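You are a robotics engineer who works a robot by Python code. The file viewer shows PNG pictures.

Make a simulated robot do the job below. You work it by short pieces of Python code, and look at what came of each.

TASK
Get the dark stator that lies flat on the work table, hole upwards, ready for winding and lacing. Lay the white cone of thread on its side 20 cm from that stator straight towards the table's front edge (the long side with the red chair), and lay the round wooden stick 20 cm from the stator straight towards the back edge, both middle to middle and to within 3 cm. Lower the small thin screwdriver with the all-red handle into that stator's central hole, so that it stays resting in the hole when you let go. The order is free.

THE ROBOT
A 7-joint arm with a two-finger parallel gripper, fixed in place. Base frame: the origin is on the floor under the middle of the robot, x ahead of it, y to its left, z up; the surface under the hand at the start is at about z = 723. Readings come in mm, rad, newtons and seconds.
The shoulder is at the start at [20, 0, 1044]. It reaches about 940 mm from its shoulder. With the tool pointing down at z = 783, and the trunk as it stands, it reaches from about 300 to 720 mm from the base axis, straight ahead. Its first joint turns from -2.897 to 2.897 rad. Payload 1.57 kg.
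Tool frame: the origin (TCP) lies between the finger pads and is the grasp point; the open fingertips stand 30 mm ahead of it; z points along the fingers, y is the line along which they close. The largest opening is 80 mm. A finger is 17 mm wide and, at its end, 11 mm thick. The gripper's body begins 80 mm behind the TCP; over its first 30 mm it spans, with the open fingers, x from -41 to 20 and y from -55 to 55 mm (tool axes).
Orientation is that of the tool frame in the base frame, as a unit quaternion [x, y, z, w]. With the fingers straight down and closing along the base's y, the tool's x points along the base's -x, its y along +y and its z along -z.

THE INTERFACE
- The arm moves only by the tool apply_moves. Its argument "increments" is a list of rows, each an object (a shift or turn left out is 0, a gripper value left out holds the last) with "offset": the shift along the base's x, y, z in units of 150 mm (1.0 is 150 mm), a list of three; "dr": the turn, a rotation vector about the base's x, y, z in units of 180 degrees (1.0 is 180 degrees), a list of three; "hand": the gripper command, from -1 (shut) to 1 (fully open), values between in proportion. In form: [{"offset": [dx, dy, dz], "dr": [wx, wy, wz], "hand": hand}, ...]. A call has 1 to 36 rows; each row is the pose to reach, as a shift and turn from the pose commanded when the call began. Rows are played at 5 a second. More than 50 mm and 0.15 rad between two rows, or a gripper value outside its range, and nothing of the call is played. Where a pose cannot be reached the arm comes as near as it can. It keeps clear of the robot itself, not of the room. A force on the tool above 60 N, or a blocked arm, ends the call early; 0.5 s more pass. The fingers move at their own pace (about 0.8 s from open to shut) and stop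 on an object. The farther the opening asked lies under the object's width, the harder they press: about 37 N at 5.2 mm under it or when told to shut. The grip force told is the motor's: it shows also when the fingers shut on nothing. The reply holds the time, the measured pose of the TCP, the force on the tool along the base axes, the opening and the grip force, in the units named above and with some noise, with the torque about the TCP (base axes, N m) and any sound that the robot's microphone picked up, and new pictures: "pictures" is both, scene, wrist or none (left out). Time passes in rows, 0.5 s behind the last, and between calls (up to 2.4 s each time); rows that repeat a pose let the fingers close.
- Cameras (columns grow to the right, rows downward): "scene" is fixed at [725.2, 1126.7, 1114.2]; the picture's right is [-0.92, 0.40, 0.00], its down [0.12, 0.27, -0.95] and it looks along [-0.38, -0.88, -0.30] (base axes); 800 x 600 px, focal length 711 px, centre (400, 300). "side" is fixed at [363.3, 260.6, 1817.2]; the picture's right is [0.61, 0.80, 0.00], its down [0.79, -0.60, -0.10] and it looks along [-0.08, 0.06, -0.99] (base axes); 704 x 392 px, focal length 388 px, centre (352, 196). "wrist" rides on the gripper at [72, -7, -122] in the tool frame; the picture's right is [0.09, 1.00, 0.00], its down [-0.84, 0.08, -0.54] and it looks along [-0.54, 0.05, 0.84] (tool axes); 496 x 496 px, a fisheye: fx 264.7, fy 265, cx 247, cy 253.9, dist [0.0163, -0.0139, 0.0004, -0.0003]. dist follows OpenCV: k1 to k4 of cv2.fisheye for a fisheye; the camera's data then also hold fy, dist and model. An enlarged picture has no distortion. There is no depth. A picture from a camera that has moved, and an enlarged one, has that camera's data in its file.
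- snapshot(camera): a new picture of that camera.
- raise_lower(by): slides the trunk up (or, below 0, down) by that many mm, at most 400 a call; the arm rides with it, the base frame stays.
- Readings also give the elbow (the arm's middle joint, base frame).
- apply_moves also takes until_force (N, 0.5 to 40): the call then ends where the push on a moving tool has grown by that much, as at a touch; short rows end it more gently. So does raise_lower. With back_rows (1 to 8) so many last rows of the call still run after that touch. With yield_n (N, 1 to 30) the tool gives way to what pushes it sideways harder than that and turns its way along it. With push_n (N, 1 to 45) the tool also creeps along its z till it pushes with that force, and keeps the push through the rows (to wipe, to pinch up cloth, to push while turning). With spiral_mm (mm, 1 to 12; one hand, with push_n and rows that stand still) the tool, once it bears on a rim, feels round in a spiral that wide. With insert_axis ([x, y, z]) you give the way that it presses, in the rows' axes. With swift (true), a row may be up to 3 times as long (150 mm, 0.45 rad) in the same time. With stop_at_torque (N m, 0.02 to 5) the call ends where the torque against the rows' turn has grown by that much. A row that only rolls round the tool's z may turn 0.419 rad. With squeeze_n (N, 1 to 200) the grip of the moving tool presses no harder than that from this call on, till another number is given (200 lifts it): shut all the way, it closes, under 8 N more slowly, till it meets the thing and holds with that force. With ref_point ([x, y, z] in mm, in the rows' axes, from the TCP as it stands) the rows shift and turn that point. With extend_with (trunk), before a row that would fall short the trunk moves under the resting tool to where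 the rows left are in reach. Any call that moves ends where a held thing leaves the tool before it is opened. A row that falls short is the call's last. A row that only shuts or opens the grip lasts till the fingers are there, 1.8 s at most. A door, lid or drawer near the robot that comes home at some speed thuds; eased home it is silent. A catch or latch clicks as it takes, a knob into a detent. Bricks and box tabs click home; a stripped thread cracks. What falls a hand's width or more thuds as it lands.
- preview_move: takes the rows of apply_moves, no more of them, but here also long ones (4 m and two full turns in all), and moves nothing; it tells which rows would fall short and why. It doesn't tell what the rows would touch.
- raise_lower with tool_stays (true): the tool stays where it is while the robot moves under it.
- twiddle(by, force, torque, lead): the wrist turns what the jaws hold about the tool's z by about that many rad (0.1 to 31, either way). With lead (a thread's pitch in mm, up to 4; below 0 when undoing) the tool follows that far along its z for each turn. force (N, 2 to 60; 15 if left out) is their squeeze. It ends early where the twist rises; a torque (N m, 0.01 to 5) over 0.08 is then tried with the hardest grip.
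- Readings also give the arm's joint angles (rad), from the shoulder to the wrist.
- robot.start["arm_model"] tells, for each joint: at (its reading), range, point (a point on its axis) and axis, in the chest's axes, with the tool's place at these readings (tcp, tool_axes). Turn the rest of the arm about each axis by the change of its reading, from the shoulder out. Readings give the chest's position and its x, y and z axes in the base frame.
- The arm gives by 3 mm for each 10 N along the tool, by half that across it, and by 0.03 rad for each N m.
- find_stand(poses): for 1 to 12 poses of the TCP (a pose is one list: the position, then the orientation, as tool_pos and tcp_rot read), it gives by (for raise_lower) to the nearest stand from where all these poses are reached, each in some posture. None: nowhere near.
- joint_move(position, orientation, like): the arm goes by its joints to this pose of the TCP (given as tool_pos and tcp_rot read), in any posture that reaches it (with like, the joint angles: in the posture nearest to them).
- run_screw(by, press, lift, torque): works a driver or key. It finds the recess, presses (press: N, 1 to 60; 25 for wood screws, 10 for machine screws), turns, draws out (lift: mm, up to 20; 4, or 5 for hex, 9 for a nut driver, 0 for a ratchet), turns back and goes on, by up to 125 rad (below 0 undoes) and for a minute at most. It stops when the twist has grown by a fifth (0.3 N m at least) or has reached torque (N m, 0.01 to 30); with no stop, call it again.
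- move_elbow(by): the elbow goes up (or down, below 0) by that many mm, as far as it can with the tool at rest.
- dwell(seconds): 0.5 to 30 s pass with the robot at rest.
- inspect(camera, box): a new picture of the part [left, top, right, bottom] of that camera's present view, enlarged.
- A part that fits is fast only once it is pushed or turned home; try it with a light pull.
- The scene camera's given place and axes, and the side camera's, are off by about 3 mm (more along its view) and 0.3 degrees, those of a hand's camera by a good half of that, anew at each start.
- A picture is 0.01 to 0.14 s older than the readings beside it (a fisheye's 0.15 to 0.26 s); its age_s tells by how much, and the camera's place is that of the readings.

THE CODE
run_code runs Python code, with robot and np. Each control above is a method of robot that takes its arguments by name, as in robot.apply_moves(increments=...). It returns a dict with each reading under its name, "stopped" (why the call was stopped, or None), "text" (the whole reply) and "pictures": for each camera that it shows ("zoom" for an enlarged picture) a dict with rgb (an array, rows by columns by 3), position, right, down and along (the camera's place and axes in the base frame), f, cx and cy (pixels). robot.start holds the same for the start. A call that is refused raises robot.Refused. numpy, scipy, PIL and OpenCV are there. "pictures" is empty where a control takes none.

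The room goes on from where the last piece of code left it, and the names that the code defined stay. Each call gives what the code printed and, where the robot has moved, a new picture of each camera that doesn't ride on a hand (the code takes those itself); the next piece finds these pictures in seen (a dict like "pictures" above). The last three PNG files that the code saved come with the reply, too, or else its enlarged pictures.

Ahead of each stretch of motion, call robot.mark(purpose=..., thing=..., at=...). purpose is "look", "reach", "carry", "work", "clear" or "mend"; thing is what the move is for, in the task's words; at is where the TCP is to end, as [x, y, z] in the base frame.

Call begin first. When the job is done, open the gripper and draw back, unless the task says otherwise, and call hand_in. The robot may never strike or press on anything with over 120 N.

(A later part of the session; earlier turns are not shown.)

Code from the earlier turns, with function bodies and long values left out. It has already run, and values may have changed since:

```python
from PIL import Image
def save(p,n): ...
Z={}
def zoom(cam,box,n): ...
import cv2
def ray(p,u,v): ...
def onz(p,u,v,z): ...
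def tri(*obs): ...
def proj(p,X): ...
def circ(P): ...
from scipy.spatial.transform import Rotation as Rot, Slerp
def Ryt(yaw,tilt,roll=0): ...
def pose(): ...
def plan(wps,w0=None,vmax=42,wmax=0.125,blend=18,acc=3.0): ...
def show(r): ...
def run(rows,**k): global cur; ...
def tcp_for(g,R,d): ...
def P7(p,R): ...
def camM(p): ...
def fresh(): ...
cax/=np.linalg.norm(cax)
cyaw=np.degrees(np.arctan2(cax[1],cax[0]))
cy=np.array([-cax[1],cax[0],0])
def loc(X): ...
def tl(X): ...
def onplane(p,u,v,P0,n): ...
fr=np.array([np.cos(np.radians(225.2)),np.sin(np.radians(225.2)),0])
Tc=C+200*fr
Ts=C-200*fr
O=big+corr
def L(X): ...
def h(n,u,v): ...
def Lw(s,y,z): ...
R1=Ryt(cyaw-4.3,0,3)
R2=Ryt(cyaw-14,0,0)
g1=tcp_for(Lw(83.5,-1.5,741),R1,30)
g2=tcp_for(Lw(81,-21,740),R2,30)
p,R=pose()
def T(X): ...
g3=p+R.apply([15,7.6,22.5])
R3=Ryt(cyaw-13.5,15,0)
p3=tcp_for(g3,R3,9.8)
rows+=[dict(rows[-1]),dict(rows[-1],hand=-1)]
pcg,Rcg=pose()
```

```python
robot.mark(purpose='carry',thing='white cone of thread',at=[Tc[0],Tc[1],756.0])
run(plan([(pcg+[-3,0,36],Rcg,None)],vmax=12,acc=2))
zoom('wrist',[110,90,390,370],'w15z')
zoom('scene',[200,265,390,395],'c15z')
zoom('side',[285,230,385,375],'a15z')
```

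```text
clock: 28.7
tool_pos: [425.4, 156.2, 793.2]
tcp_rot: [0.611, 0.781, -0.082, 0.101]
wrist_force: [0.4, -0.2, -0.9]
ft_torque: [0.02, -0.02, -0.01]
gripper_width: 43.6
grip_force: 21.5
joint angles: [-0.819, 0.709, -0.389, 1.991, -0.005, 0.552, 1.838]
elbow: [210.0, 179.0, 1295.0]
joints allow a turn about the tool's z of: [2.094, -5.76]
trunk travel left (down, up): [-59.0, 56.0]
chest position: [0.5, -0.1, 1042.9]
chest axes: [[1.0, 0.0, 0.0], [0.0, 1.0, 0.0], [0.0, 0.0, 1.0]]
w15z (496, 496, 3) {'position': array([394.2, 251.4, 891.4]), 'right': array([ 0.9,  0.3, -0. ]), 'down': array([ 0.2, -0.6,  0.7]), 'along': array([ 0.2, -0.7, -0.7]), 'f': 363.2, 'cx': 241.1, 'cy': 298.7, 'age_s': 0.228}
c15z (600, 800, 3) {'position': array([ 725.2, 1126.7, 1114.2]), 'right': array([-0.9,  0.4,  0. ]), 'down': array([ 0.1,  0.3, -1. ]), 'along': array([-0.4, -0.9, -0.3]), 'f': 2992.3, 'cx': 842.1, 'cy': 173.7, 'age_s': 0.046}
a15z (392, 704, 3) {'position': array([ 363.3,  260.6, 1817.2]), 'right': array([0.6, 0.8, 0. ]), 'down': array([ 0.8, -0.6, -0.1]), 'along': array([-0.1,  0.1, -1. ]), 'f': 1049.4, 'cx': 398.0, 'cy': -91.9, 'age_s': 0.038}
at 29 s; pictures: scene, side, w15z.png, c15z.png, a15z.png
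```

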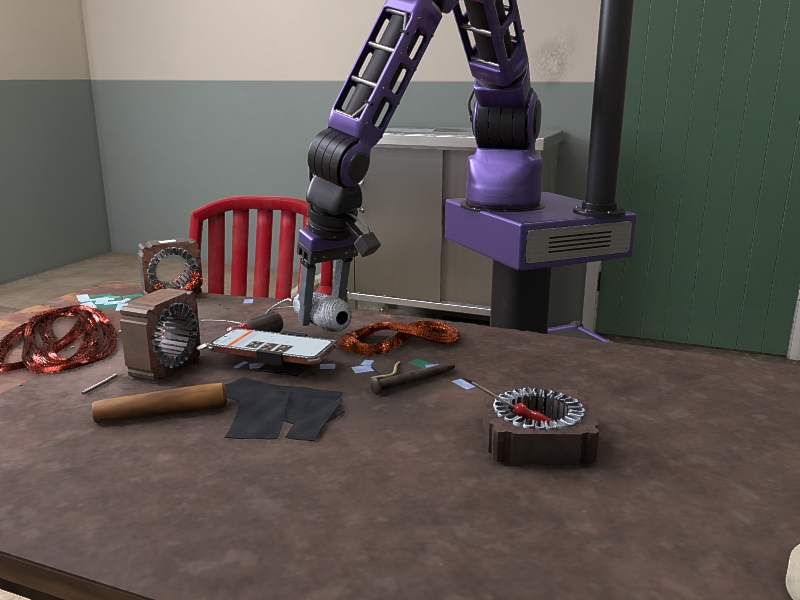

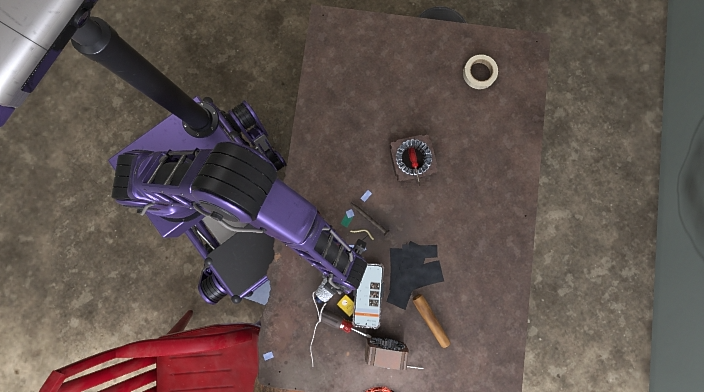

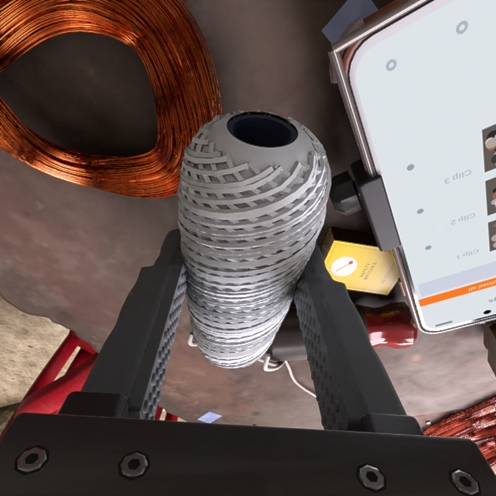

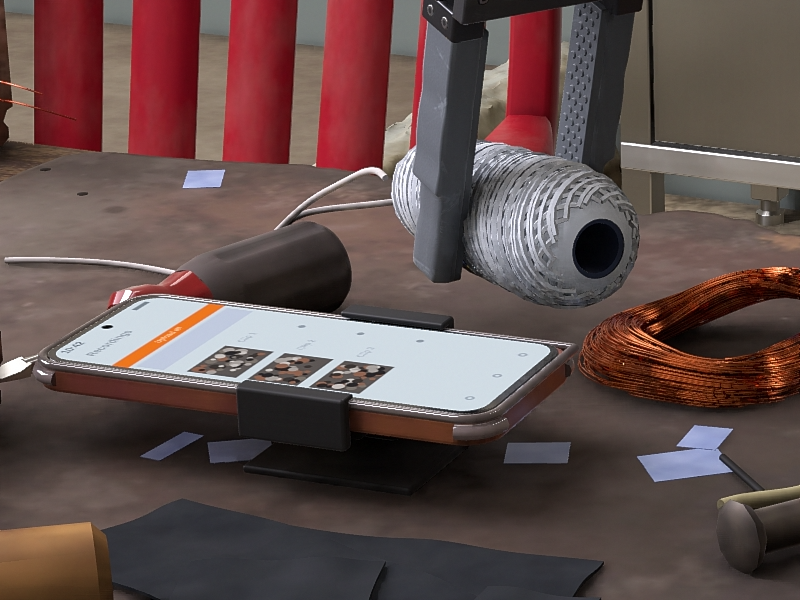

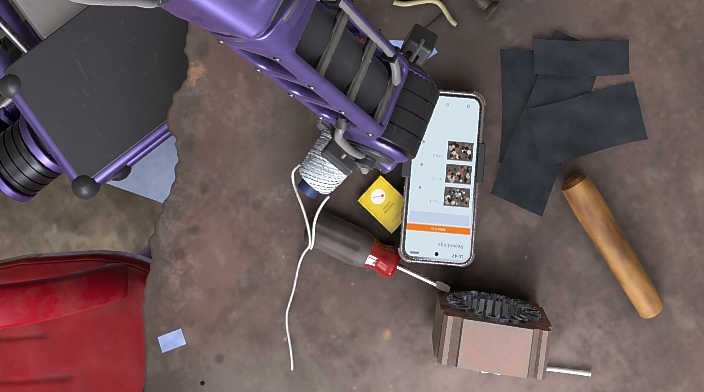

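```python
midw=g3+R.apply([-2,0,0]);mid_t=Rcg.inv().apply(midw-pcg);mid_t[1]=0;print(mid_t)
yv=Rcg.apply([0,1,0]);ynow=np.degrees(np.arctan2(-yv[0],yv[1]));print(ynow)
Rcp=Rot.from_euler('z',-45-ynow,degrees=True)*Rcg
pcp=np.r_[Tc[:2],0]-Rcp.apply(mid_t);pcp[2]=pcg[2];print(pcp)
al=np.array([.7071,-.7071,0])
top=pcp-75*al+45*fr+[0,0,205]
p,R_=pose()
def Ry(y): return Rot.from_euler('z',y-ynow,degrees=True)*Rcg
rows=plan([(p+[-12,0,125],Ry(-73),None),(np.array([335,215,985.]),Ry(-66),None),(np.array([170,325,985.]),Ry(-52),None),(top,Rcp,None)],vmax=32,blend=30,acc=4)
print(len(rows),robot.preview_move(increments=rows)['text'])
robot.mark(purpose='carry',thing='white cone of thread',at=pcp.tolist())
run(rows)
zoom('wrist',[110,90,390,370],'w16z')
zoom('scene',[460,130,760,420],'c16z')
zoom('scene',[170,280,470,420],'c16b')
```

```text
[-3.2  0.   9.6]
-76.10933322896058
[148.4 394.3 755.9]
23 every row is in reach
clock: 34.8
tool_pos: [64.7, 414.9, 960.1]
tcp_rot: [0.379, 0.916, -0.051, 0.118]
wrist_force: [-0.3, -0.2, -1.0]
ft_torque: [-0.01, -0.03, 0.04]
gripper_width: 43.6
grip_force: 21.5
joint angles: [-0.869, 0.503, 0.876, 1.881, -0.567, 1.218, 2.786]
elbow: [123.7, 167.0, 1346.4]
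joints allow a turn about the tool's z of: [0.349, -6.283]
trunk travel left (down, up): [-59.0, 56.0]
chest position: [0.5, -0.0, 1043.0]
chest axes: [[1.0, 0.0, 0.0], [0.0, 1.0, -0.0001], [0.0, 0.0001, 1.0]]
w16z (496, 496, 3) {'position': array([ -10.9,  481.3, 1057.8]), 'right': array([ 0.6,  0.8, -0. ]), 'down': array([ 0.5, -0.4,  0.7]), 'along': array([ 0.6, -0.5, -0.7]), 'f': 363.2, 'cx': 241.1, 'cy': 298.7, 'age_s': 0.242}
c16z (600, 800, 3) {'position': array([ 725.2, 1126.7, 1114.2]), 'right': array([-0.9,  0.4,  0. ]), 'down': array([ 0.1,  0.3, -1. ]), 'along': array([-0.4, -0.9, -0.3]), 'f': 1470.4, 'cx': -27.6, 'cy': 351.7, 'age_s': 0.032}
c16b (600, 800, 3) {'position': array([ 725.2, 1126.7, 1114.2]), 'right': array([-0.9,  0.4,  0. ]), 'down': array([ 0.1,  0.3, -1. ]), 'along': array([-0.4, -0.9, -0.3]), 'f': 1895.1, 'cx': 613.3, 'cy': 166.7, 'age_s': 0.03}
at 35 s; pictures: scene, side, w16z.png, c16z.png, c16b.png
```

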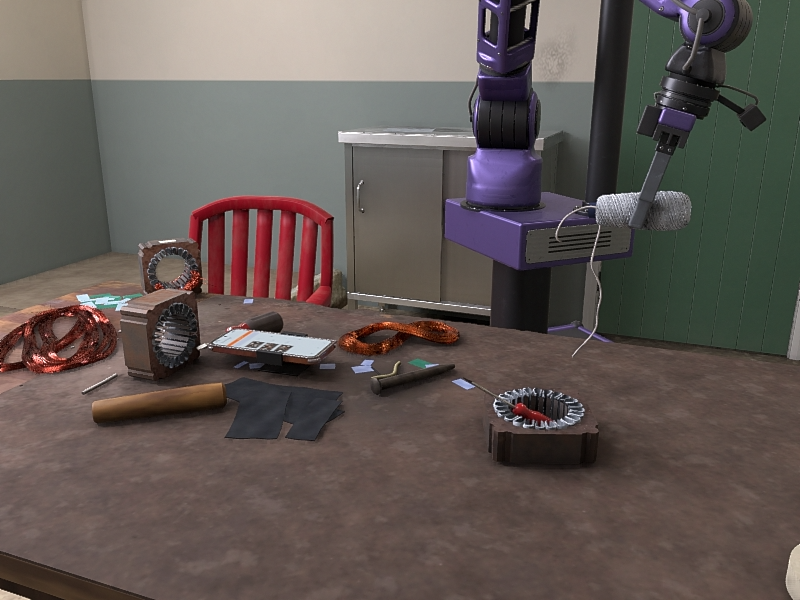

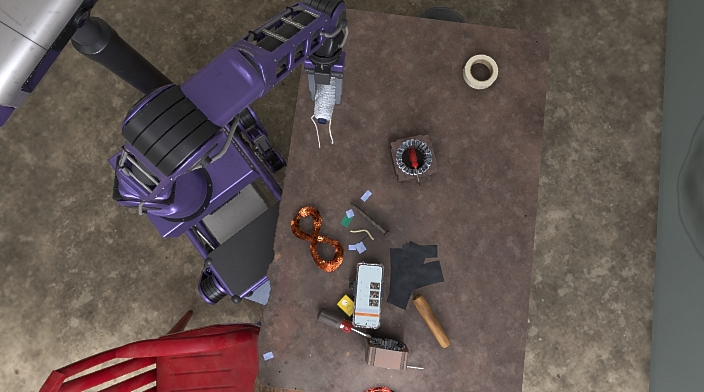

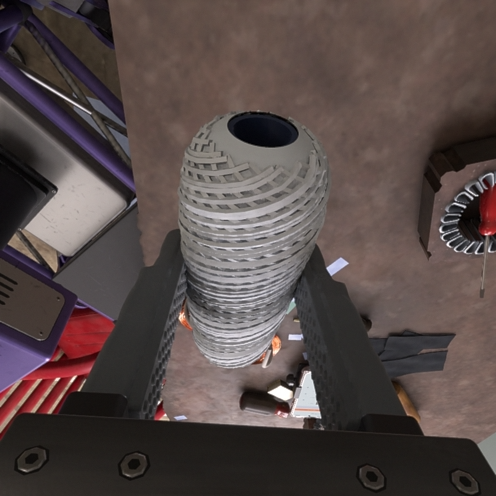

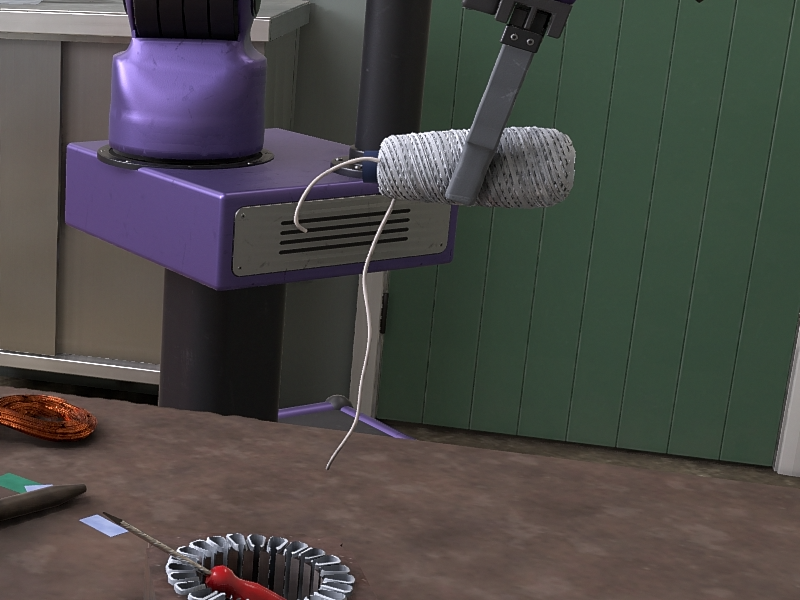

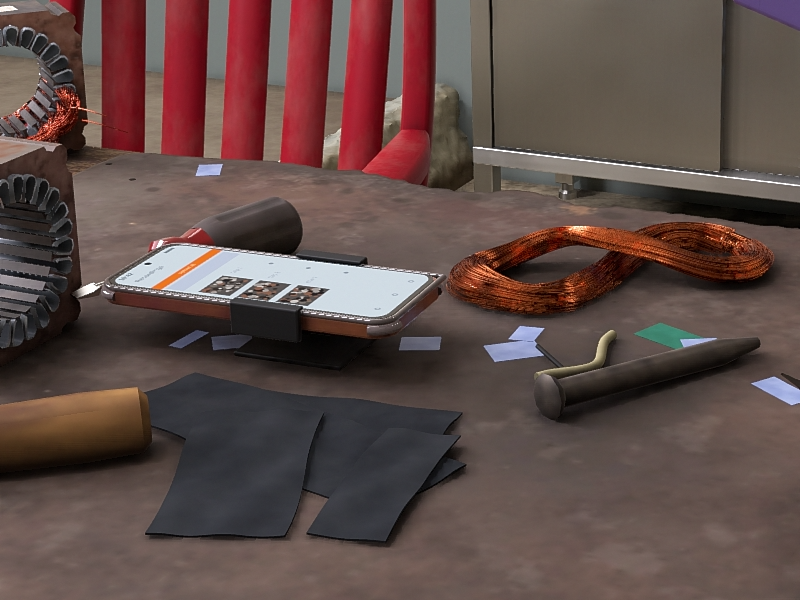

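```python
print(tri((seen['side'],319,148),(Z['c16z'],328,468)))
rows=plan([(top+5*al+[0,0,-50],Rcp,None),(pcp+30*fr+[0,0,65],Rcp,None),(pcp+[0,0,25],Rcp,None),(pcp+[0,0,9],Rcp,None)],vmax=26,blend=12,acc=3)
pv=robot.preview_move(increments=rows)['text'];print(len(rows),pv);assert 'every row' in pv
run(rows)
zoom('wrist',[110,90,390,370],'w17z')
zoom('scene',[500,290,700,420],'c17z')
```

```text
(array([107.7, 336.5, 726.2]), [1.4, 1.4])
12 every row is in reach
clock: 40.0
tool_pos: [147.6, 395.1, 763.9]
tcp_rot: [0.376, 0.918, -0.052, 0.119]
wrist_force: [0.5, 0.1, 0.0]
ft_torque: [0.0, -0.01, 0.03]
gripper_width: 43.6
grip_force: 21.8
joint angles: [-1.038, 0.782, 0.407, 1.983, -0.785, 0.742, 2.806]
elbow: [149.2, 244.6, 1273.2]
joints allow a turn about the tool's z of: [1.047, -6.109]
trunk travel left (down, up): [-59.0, 56.0]
chest position: [0.5, -0.1, 1042.6]
chest axes: [[1.0, 0.0, 0.0], [0.0, 1.0, 0.0], [0.0, 0.0, 1.0]]
w17z (496, 496, 3) {'position': array([ 70.9, 460.5, 863.6]), 'right': array([ 0.6,  0.8, -0. ]), 'down': array([ 0.5, -0.4,  0.7]), 'along': array([ 0.6, -0.5, -0.7]), 'f': 363.2, 'cx': 241.1, 'cy': 298.7, 'age_s': 0.245}
c17z (600, 800, 3) {'position': array([ 725.2, 1126.7, 1114.2]), 'right': array([-0.9,  0.4,  0. ]), 'down': array([ 0.1,  0.3, -1. ]), 'along': array([-0.4, -0.9, -0.3]), 'f': 2842.7, 'cx': -400.0, 'cy': 80.0, 'age_s': 0.031}
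at 40 s; pictures: scene, side, w17z.png, c17z.png
```

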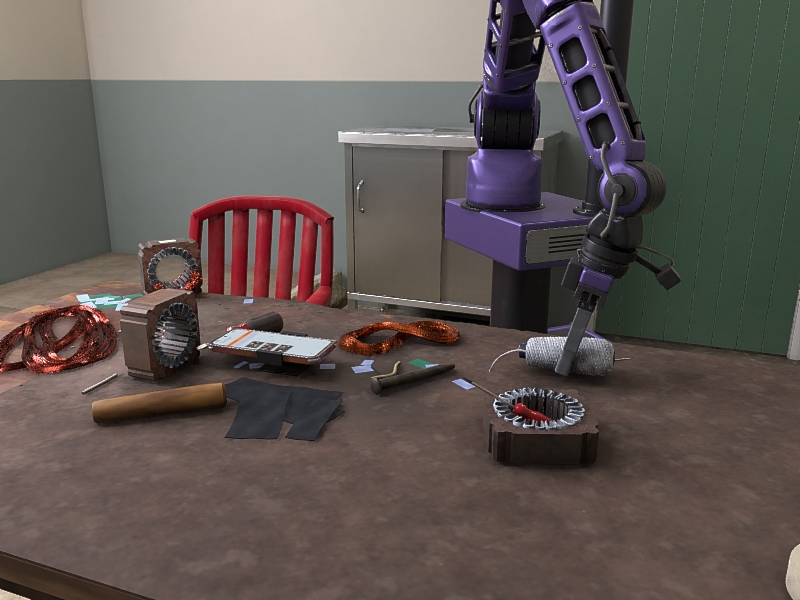

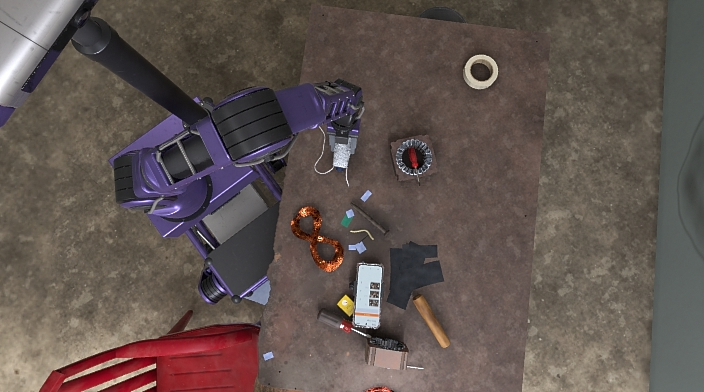

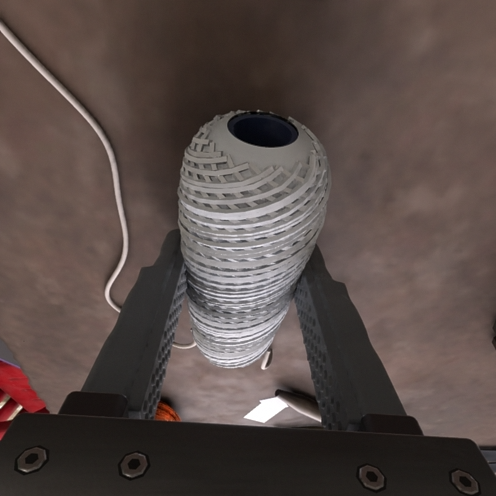

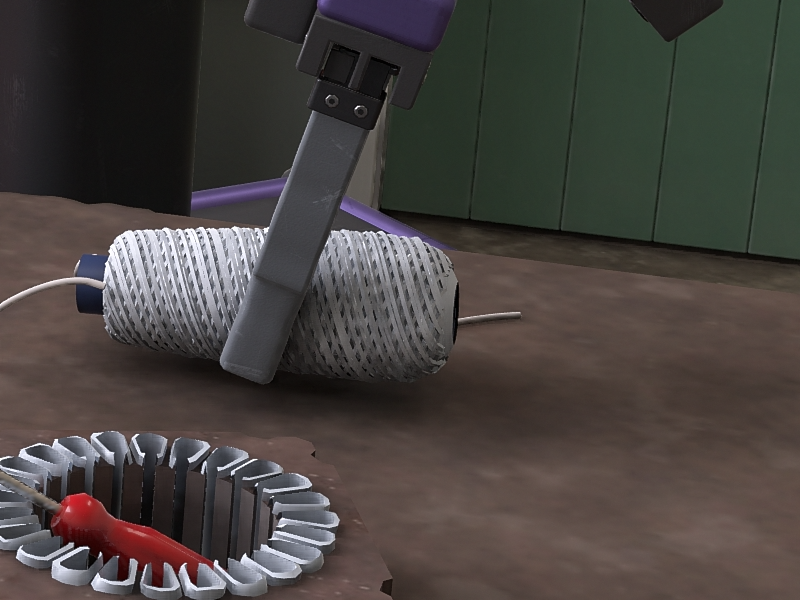

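```python
run([{'offset':[1.5/150,1/150,-5/150]},{'offset':[2/150,1.5/150,-8/150]},{'offset':[2/150,1.5/150,-10/150]}],until_force=3)
p,R=pose()
robot.mark(purpose='clear',thing='white cone of thread',at=(p+[0,0,80]).tolist())
run([{'hand':49/40-1},{'hand':62/40-1}])
zoom('wrist',[110,90,390,370],'w18z')
zoom('scene',[500,290,700,420],'c18z')
zoom('side',[300,110,450,200],'a18z')
```

```text
clock: 41.4
tool_pos: [149.4, 396.1, 756.1]
tcp_rot: [0.376, 0.918, -0.052, 0.119]
wrist_force: [0.7, -0.1, -0.1]
ft_torque: [0.04, -0.03, 0.01]
gripper_width: 43.6
grip_force: 21.3
joint angles: [-1.094, 0.792, 0.333, 1.972, -0.744, 0.703, 2.773]
elbow: [136.3, 254.4, 1270.0]
joints allow a turn about the tool's z of: [1.047, -6.109]
trunk travel left (down, up): [-58.0, 57.0]
chest position: [0.5, -0.1, 1043.2]
chest axes: [[1.0, 0.0, 0.0], [0.0, 1.0, 0.0], [0.0, 0.0, 1.0]]
stopped in row 3: the force on the tool changed by as much as was asked; the commanded pose now lies on the row's line, as far along as the tool got
clock: 42.3
tool_pos: [149.4, 396.0, 756.1]
tcp_rot: [0.376, 0.918, -0.052, 0.119]
wrist_force: [-0.2, 0.4, -0.9]
mean force: [-0.03, 0.15, 0.0]
ft_torque: [0.02, -0.03, 0.0]
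gripper_width: 61.6
grip_force: 0.1
joint angles: [-1.094, 0.792, 0.333, 1.972, -0.744, 0.703, 2.775]
elbow: [136.3, 254.4, 1270.0]
joints allow a turn about the tool's z of: [1.047, -6.109]
trunk travel left (down, up): [-58.0, 57.0]
chest position: [0.5, -0.1, 1043.2]
chest axes: [[1.0, 0.0, 0.0], [0.0, 1.0, 0.0], [0.0, 0.0, 1.0]]
w18z (496, 496, 3) {'position': array([ 72.7, 461.4, 855.2]), 'right': array([ 0.6,  0.8, -0. ]), 'down': array([ 0.5, -0.4,  0.7]), 'along': array([ 0.6, -0.5, -0.7]), 'f': 363.2, 'cx': 241.1, 'cy': 298.7, 'age_s': 0.253}
c18z (600, 800, 3) {'position': array([ 725.2, 1126.7, 1114.2]), 'right': array([-0.9,  0.4,  0. ]), 'down': array([ 0.1,  0.3, -1. ]), 'along': array([-0.4, -0.9, -0.3]), 'f': 2842.7, 'cx': -400.0, 'cy': 80.0, 'age_s': 0.038}
a18z (392, 704, 3) {'position': array([ 363.3,  260.6, 1817.2]), 'right': array([0.6, 0.8, 0. ]), 'down': array([ 0.8, -0.6, -0.1]), 'along': array([-0.1,  0.1, -1. ]), 'f': 1690.7, 'cx': 251.8, 'cy': 374.6, 'age_s': 0.03}
at 42 s; pictures: scene, side, w18z.png, c18z.png, a18z.png
```

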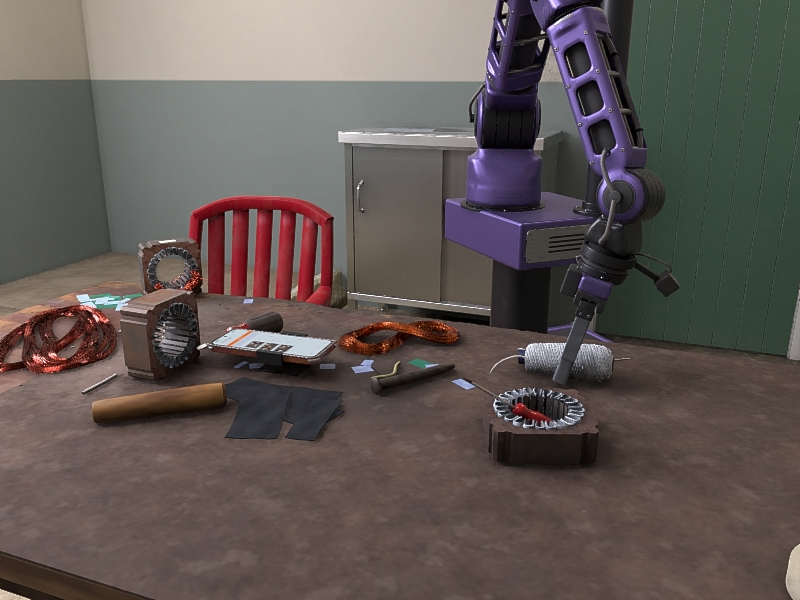

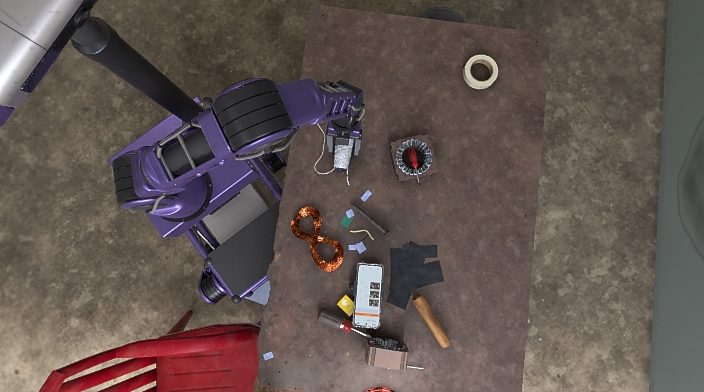

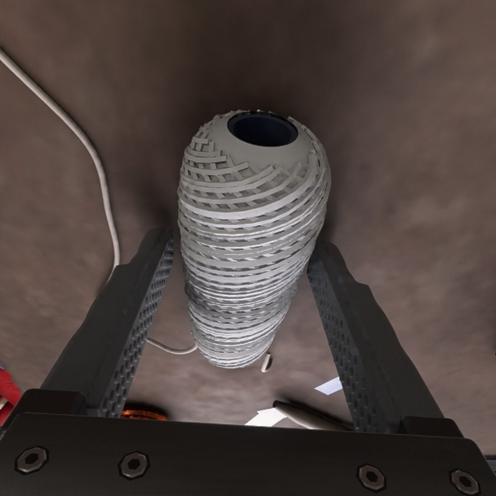

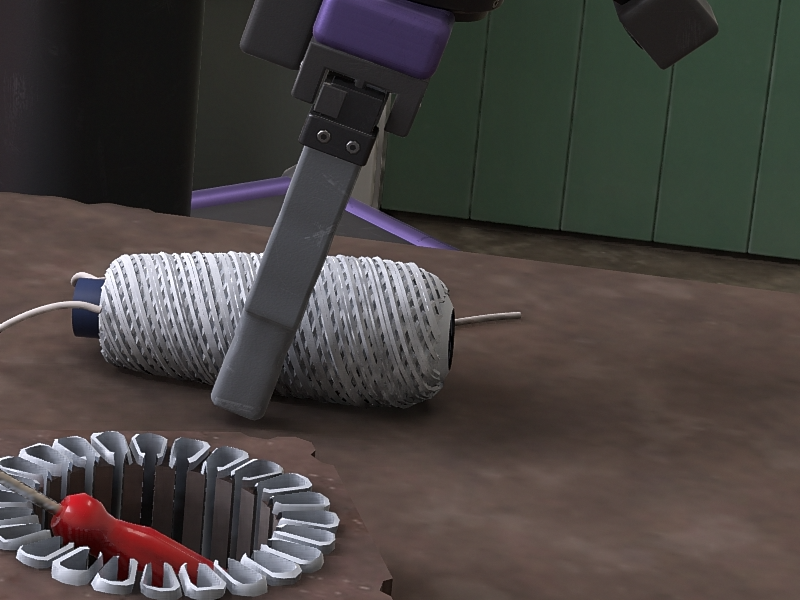

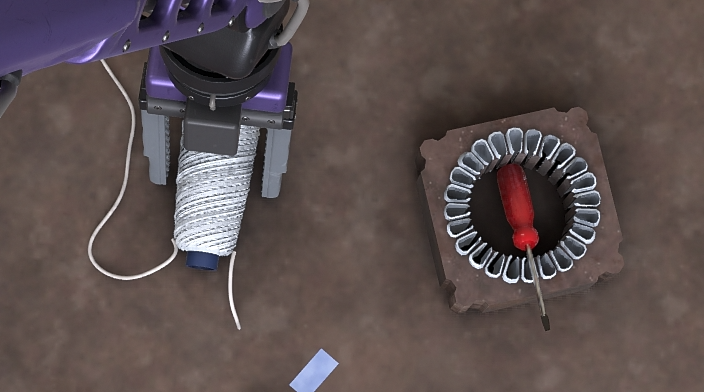

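```python
sm=np.array([672.5,295.5,737.]);syaw=-6.8;Rs=Ryt(syaw,33)
ps=tcp_for(sm,Rs,21.5)
Rsp=Ryt(43,33);print(robot.find_stand(poses=[P7(tcp_for(np.r_[Ts[:2],z],Rsp,21.5),Rsp) for z in(737,800)])['text'])
p,R=pose()
rows=plan([(p+R.apply([0,0,-50]),R,62),(p+R.apply([0,0,-50])+[5,-3,50],R,62),(ps+[-35,4,85],Rs,52),(ps+[-10,1,42],Rs,52)],w0=62,blend=16)
pv=robot.preview_move(increments=rows)['text'];print(len(rows),pv);assert 'every row' in pv
print(np.array([r['offset'] for r in rows[:5]])*150)
robot.mark(purpose='reach',thing='round wooden stick',at=ps.tolist())
run(rows)
zoom('wrist',[110,70,390,350],'w19z')
zoom('scene',[60,270,320,450],'c19z')
zoom('side',[300,110,450,200],'a19z')
```

```text
by: 0.0
19 every row is in reach
[[-1.2  1.2  6.5]
 [-4.6  4.8 25.8]
 [-7.2  8.  58.4]
 [ 1.6  5.3 91.7]
 [35.2 -2.  97.1]]
clock: 46.5
tool_pos: [652.6, 298.0, 797.1]
tcp_rot: [0.059, 0.956, -0.015, 0.287]
wrist_force: [0.4, 0.6, 0.2]
ft_torque: [0.01, -0.02, 0.0]
gripper_width: 52.7
grip_force: 0.0
joint angles: [-0.414, 1.018, 0.222, 1.347, -1.129, 0.564, 1.532]
elbow: [315.5, 134.2, 1204.6]
joints allow a turn about the tool's z of: [2.967, -4.538]
trunk travel left (down, up): [-58.0, 57.0]
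chest position: [0.4, 0.1, 1042.9]
chest axes: [[1.0, 0.0, -0.0001], [0.0, 1.0, 0.0], [0.0001, 0.0, 1.0]]
w19z (496, 496, 3) {'position': array([525.1, 305.9, 858.4]), 'right': array([ 0.,  1., -0.]), 'down': array([0.4, 0. , 0.9]), 'along': array([ 0.9, -0.1, -0.4]), 'f': 346.0, 'cx': 241.0, 'cy': 338.5, 'age_s': 0.242}
c19z (600, 800, 3) {'position': array([ 725.2, 1126.7, 1114.2]), 'right': array([-0.9,  0.4,  0. ]), 'down': array([ 0.1,  0.3, -1. ]), 'along': array([-0.4, -0.9, -0.3]), 'f': 2186.7, 'cx': 1046.2, 'cy': 115.4, 'age_s': 0.027}
a19z (392, 704, 3) {'position': array([ 363.3,  260.6, 1817.2]), 'right': array([0.6, 0.8, 0. ]), 'down': array([ 0.8, -0.6, -0.1]), 'along': array([-0.1,  0.1, -1. ]), 'f': 1690.7, 'cx': 251.8, 'cy': 374.6, 'age_s': 0.019}
at 47 s; pictures: scene, side, w19z.png, c19z.png, a19z.png
```

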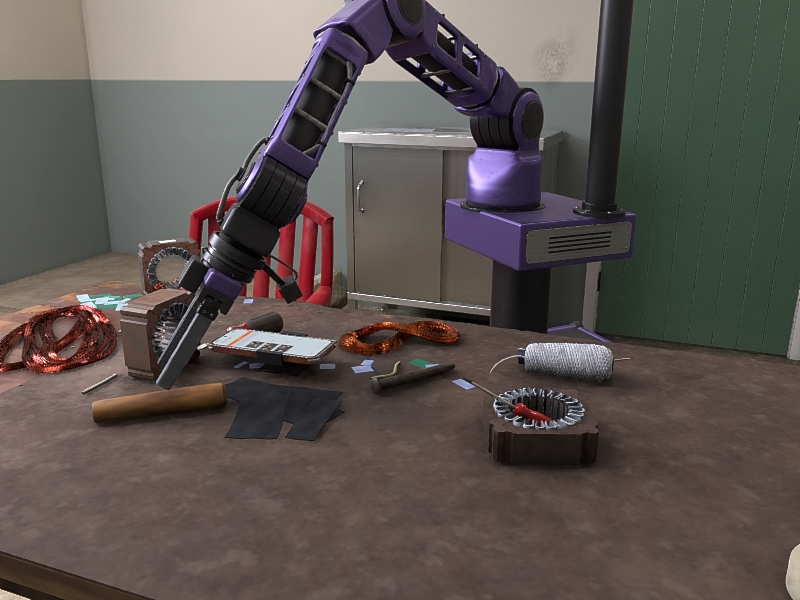

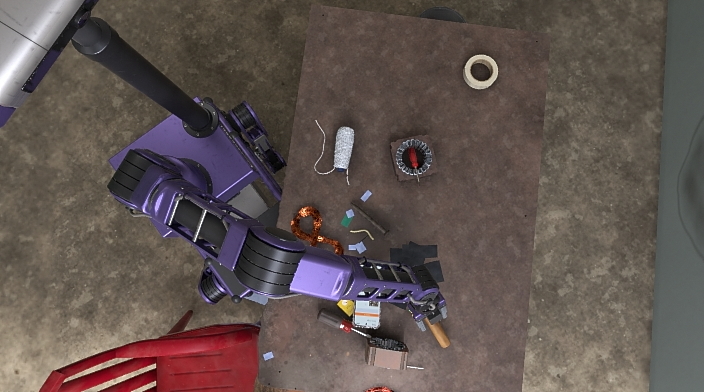

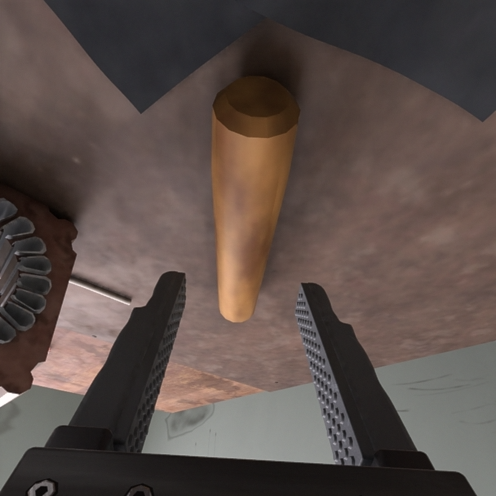

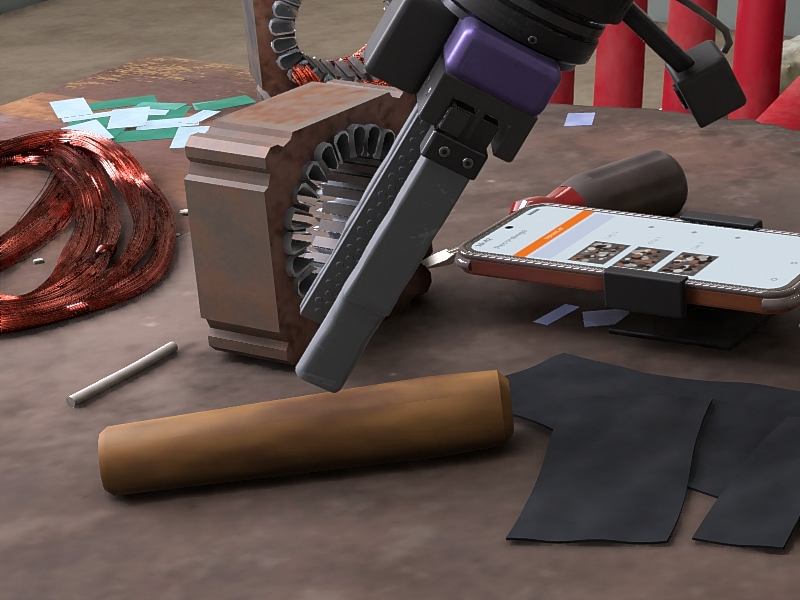

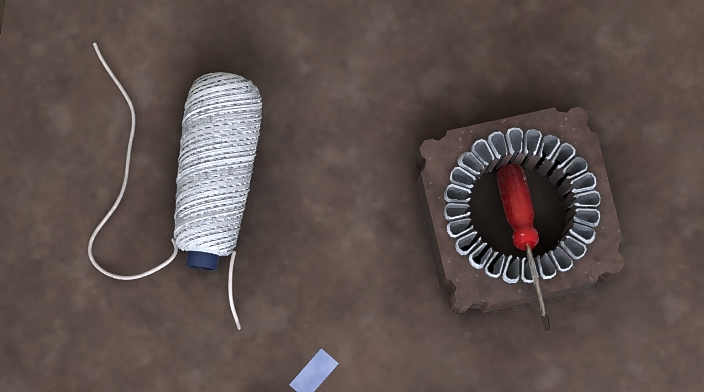

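```python
A=Z['a19z'];sc=onz(A,522,206,764);cm=(onz(A,225,72,749)+onz(A,202,267,746))/2
print('cone front,along',(cm-sc)@fr,(cm-sc)@al)
W=Z['w19z']
for z in(736,738,740):
    e1=onz(W,256,97,z);e2=onz(W,236,309,z-2);print(e1,e2,(e1+e2)/2,np.degrees(np.arctan2(*(e2-e1)[[1,0]])),np.linalg.norm(onz(W,212,107,z)-onz(W,300,111,z)))
print(tri((W,256,97),(Z['sk'],708,274)))
```

```text
cone front,along 197.41788623021787 -1.0658272638245985
[598.8 301.7 736. ] [751.  285.7 734. ] [674.9 293.7 735. ] -6.016809675758129 30.758617274990797
[597.6 301.8 738. ] [747.4 286.  736. ] [672.5 293.9 737. ] -6.0164507477460125 30.256025489451737
[596.4 301.9 740. ] [743.7 286.4 738. ] [670.1 294.1 739. ] -6.016079992274624 29.753433703912687
(array([599.4, 301. , 739.6]), [2.5, 2.5])
at 47 s; pictures: none, as the robot has not moved
```

```python
sm=np.array([672.5,294.3,737.3]);syaw=-6.2;Rs=Ryt(syaw,33)
ps=tcp_for(sm+[-2,0,0],Rs,21.2)
robot.mark(purpose='reach',thing='round wooden stick',at=ps.tolist())
rows=plan([(ps,Rs,None)],vmax=20,acc=2)
rows+=[dict(rows[-1]),dict(rows[-1],hand=-1)]
run(rows,squeeze_n=30)
psg,Rsg=pose()
zoom('wrist',[110,70,390,350],'w20z')
zoom('scene',[60,270,320,450],'c20z')
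```

```text
clock: 49.0
tool_pos: [658.1, 295.1, 754.8]
tcp_rot: [0.052, 0.958, -0.016, 0.281]
wrist_force: [-0.3, 0.3, 0.7]
mean force: [-0.04, 0.11, 0.12]
ft_torque: [0.02, 0.01, 0.01]
gripper_width: 26.7
grip_force: 29.0
joint angles: [-0.422, 1.107, 0.194, 1.292, -1.143, 0.524, 1.538]
elbow: [324.4, 143.6, 1174.8]
joints allow a turn about the tool's z of: [2.967, -4.538]
trunk travel left (down, up): [-58.0, 57.0]
chest position: [0.3, 0.1, 1042.9]
chest axes: [[1.0, 0.0, 0.0], [0.0, 1.0, 0.0], [0.0, 0.0, 1.0]]
w20z (496, 496, 3) {'position': array([532.5, 301.9, 817.2]), 'right': array([ 0.,  1., -0.]), 'down': array([0.4, 0. , 0.9]), 'along': array([ 0.9, -0.1, -0.4]), 'f': 346.0, 'cx': 241.0, 'cy': 338.5, 'age_s': 0.253}
c20z (600, 800, 3) {'position': array([ 725.2, 1126.7, 1114.2]), 'right': array([-0.9,  0.4,  0. ]), 'down': array([ 0.1,  0.3, -1. ]), 'along': array([-0.4, -0.9, -0.3]), 'f': 2186.7, 'cx': 1046.2, 'cy': 115.4, 'age_s': 0.039}
at 49 s; pictures: scene, side, w20z.png, c20z.png
```

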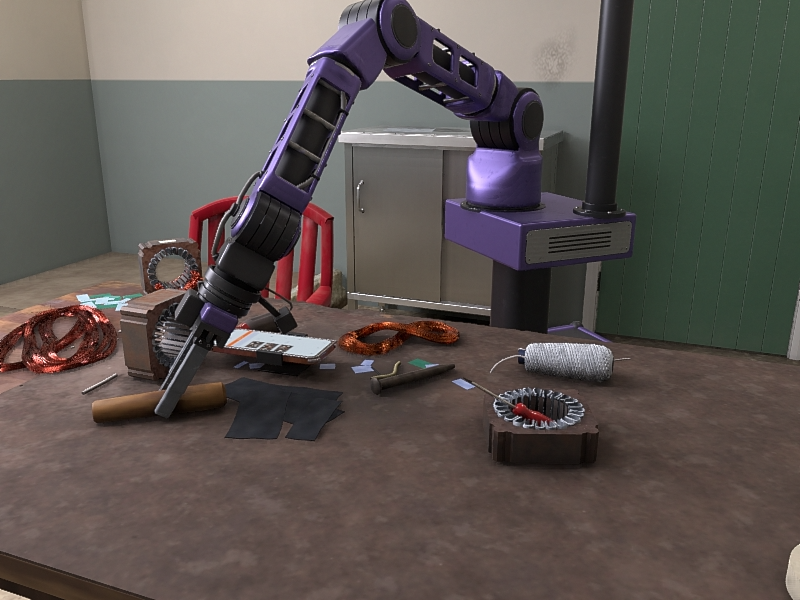

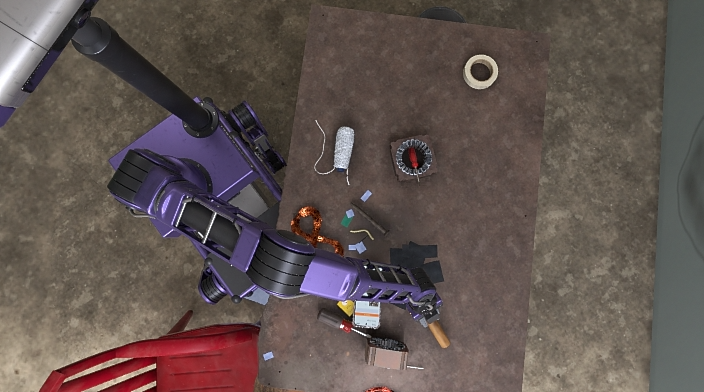

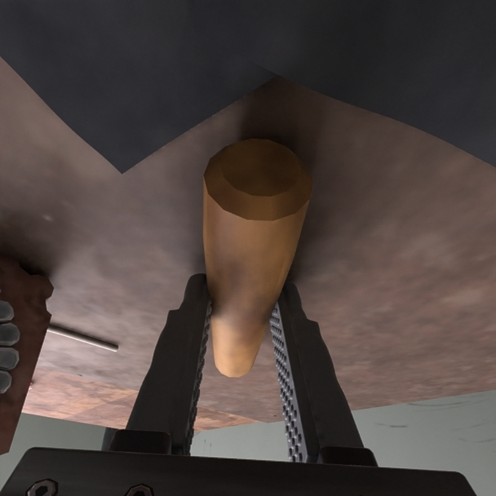

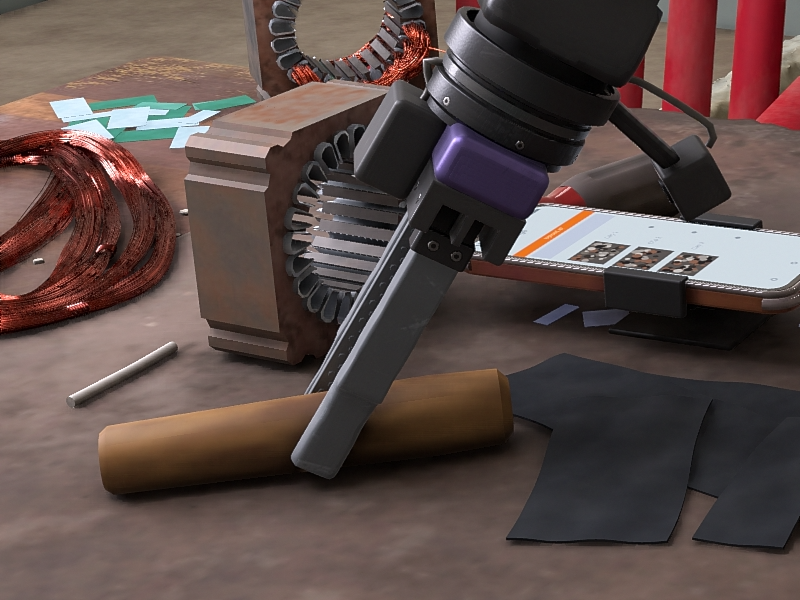

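```python
sm_t=Rsg.inv().apply(sm-psg);print(sm_t);sm_t[1]=0
def Rz(d): return Rot.from_euler('z',d,degrees=True)*Rsg
Rsp=Rz(48)
psp=np.r_[Ts[:2],0]-Rsp.apply(sm_t);psp[2]=psg[2];print(psp)
rows=plan([(psg+[0,2,55],Rz(0),None),((psg+psp)/2+[8,5,68],Rz(24),None),(psp+[4,-5,55],Rsp,None),(psp+[0,0,8],Rsp,None)],vmax=34,blend=16,acc=3.5)
pv=robot.preview_move(increments=rows)['text'];print(len(rows),pv);assert 'every row' in pv
robot.mark(purpose='carry',thing='round wooden stick',at=psp.tolist())
run(rows)
zoom('wrist',[110,70,390,350],'w21z')
zoom('scene',[340,330,640,560],'c21z')
```

```text
[-2.7  0.8 22.5]
[423.5 664.5 754.8]
20 every row is in reach
clock: 53.4
tool_pos: [423.0, 665.1, 763.1]
tcp_rot: [-0.344, 0.895, 0.101, 0.266]
wrist_force: [0.0, 0.6, -0.8]
ft_torque: [0.0, 0.03, 0.03]
gripper_width: 26.6
grip_force: 29.3
joint angles: [-0.857, 1.312, 0.525, 0.92, -1.161, 0.623, 0.998]
elbow: [240.1, 281.5, 1105.7]
joints allow a turn about the tool's z of: [2.967, -4.014]
trunk travel left (down, up): [-58.0, 57.0]
chest position: [0.8, 0.2, 1041.9]
chest axes: [[1.0, 0.0, -0.0001], [0.0, 1.0, -0.0001], [0.0001, 0.0001, 1.0]]
w21z (496, 496, 3) {'position': array([332.9, 575.3, 824.8]), 'right': array([-0.7,  0.7, -0.1]), 'down': array([0.2, 0.3, 0.9]), 'along': array([ 0.6,  0.6, -0.4]), 'f': 346.0, 'cx': 241.0, 'cy': 338.5, 'age_s': 0.256}
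c21z (600, 800, 3) {'position': array([ 725.2, 1126.7, 1114.2]), 'right': array([-0.9,  0.4,  0. ]), 'down': array([ 0.1,  0.3, -1. ]), 'along': array([-0.4, -0.9, -0.3]), 'f': 1853.9, 'cx': 165.2, 'cy': -78.3, 'age_s': 0.042}
at 53 s; pictures: scene, side, w21z.png, c21z.png
```

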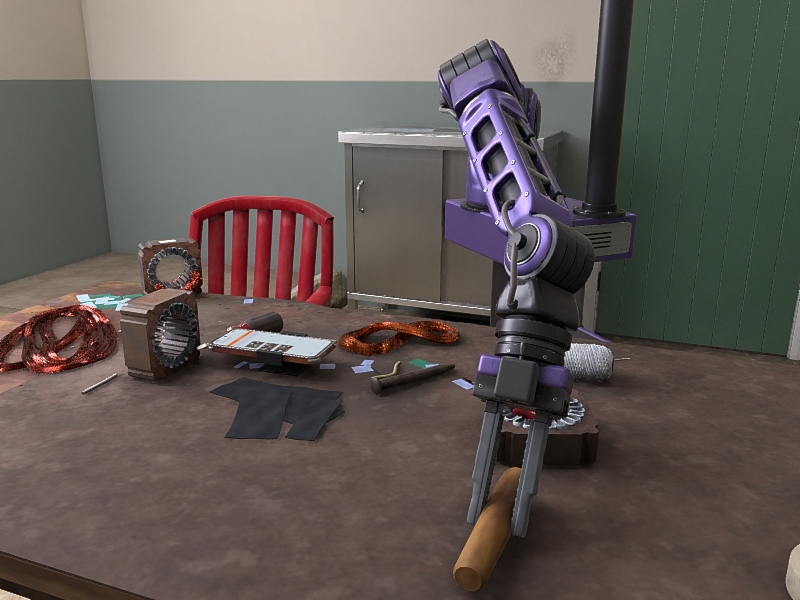

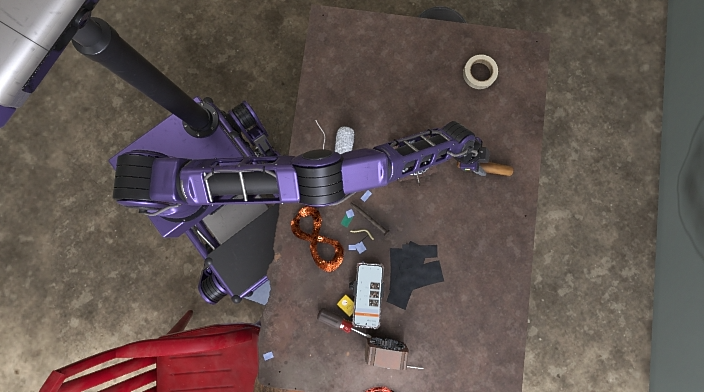

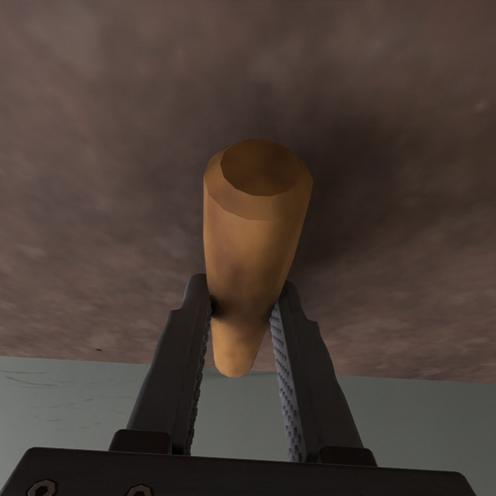

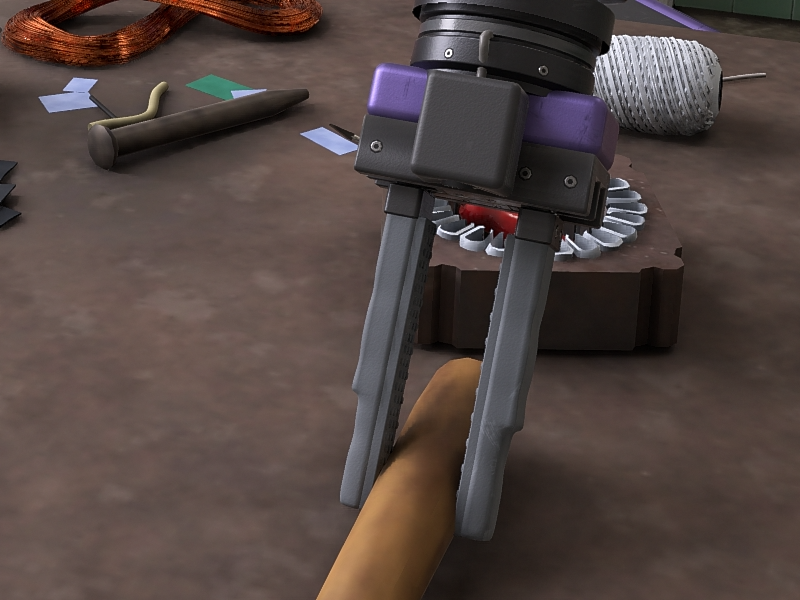

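```python
run([{'offset':[0,0,-5/150]},{'offset':[0,0,-8/150]},{'offset':[0,0,-10/150]},{'offset':[0,0,-11.5/150]}],until_force=3)
p,R=pose()
robot.mark(purpose='clear',thing='round wooden stick',at=[330,560,960])
run([{'hand':32/40-1},{'hand':48/40-1}])
zoom('wrist',[110,70,390,350],'w22z')
zoom('scene',[400,420,620,600],'c22z')
```

```text
clock: 54.8
tool_pos: [422.5, 665.7, 755.8]
tcp_rot: [-0.344, 0.895, 0.101, 0.264]
wrist_force: [0.4, -0.4, 0.4]
ft_torque: [-0.06, 0.05, 0.02]
gripper_width: 26.6
grip_force: 28.8
joint angles: [-0.86, 1.323, 0.517, 0.916, -1.161, 0.614, 1.004]
elbow: [239.9, 282.4, 1103.1]
joints allow a turn about the tool's z of: [2.967, -4.014]
trunk travel left (down, up): [-58.0, 57.0]
chest position: [0.7, 0.1, 1041.9]
chest axes: [[1.0, 0.0, 0.0], [0.0, 1.0, 0.0], [0.0, 0.0, 1.0]]
stopped in row 4: the force on the tool changed by as much as was asked; the commanded pose now lies on the row's line, as far along as the tool got
clock: 56.0
tool_pos: [422.0, 665.3, 755.4]
tcp_rot: [-0.345, 0.895, 0.101, 0.264]
wrist_force: [0.8, 0.3, 0.2]
mean force: [0.09, 0.0, 0.01]
ft_torque: [-0.02, 0.0, 0.01]
gripper_width: 47.6
grip_force: 0.0
joint angles: [-0.862, 1.326, 0.518, 0.909, -1.159, 0.618, 0.997]
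elbow: [240.4, 284.0, 1098.5]
joints allow a turn about the tool's z of: [2.967, -4.014]
trunk travel left (down, up): [-58.0, 57.0]
chest position: [0.7, 0.1, 1041.9]
chest axes: [[1.0, 0.0, 0.0], [0.0, 1.0, 0.0], [0.0, 0.0, 1.0]]
w22z (496, 496, 3) {'position': array([332.8, 574.9, 818.1]), 'right': array([-0.7,  0.7, -0.1]), 'down': array([0.3, 0.3, 0.9]), 'along': array([ 0.6,  0.6, -0.4]), 'f': 346.0, 'cx': 241.0, 'cy': 338.5, 'age_s': 0.228}
c22z (600, 800, 3) {'position': array([ 725.2, 1126.7, 1114.2]), 'right': array([-0.9,  0.4,  0. ]), 'down': array([ 0.1,  0.3, -1. ]), 'along': array([-0.4, -0.9, -0.3]), 'f': 2368.9, 'cx': 33.3, 'cy': -400.0, 'age_s': 0.047}
at 56 s; pictures: scene, side, w22z.png, c22z.png
```

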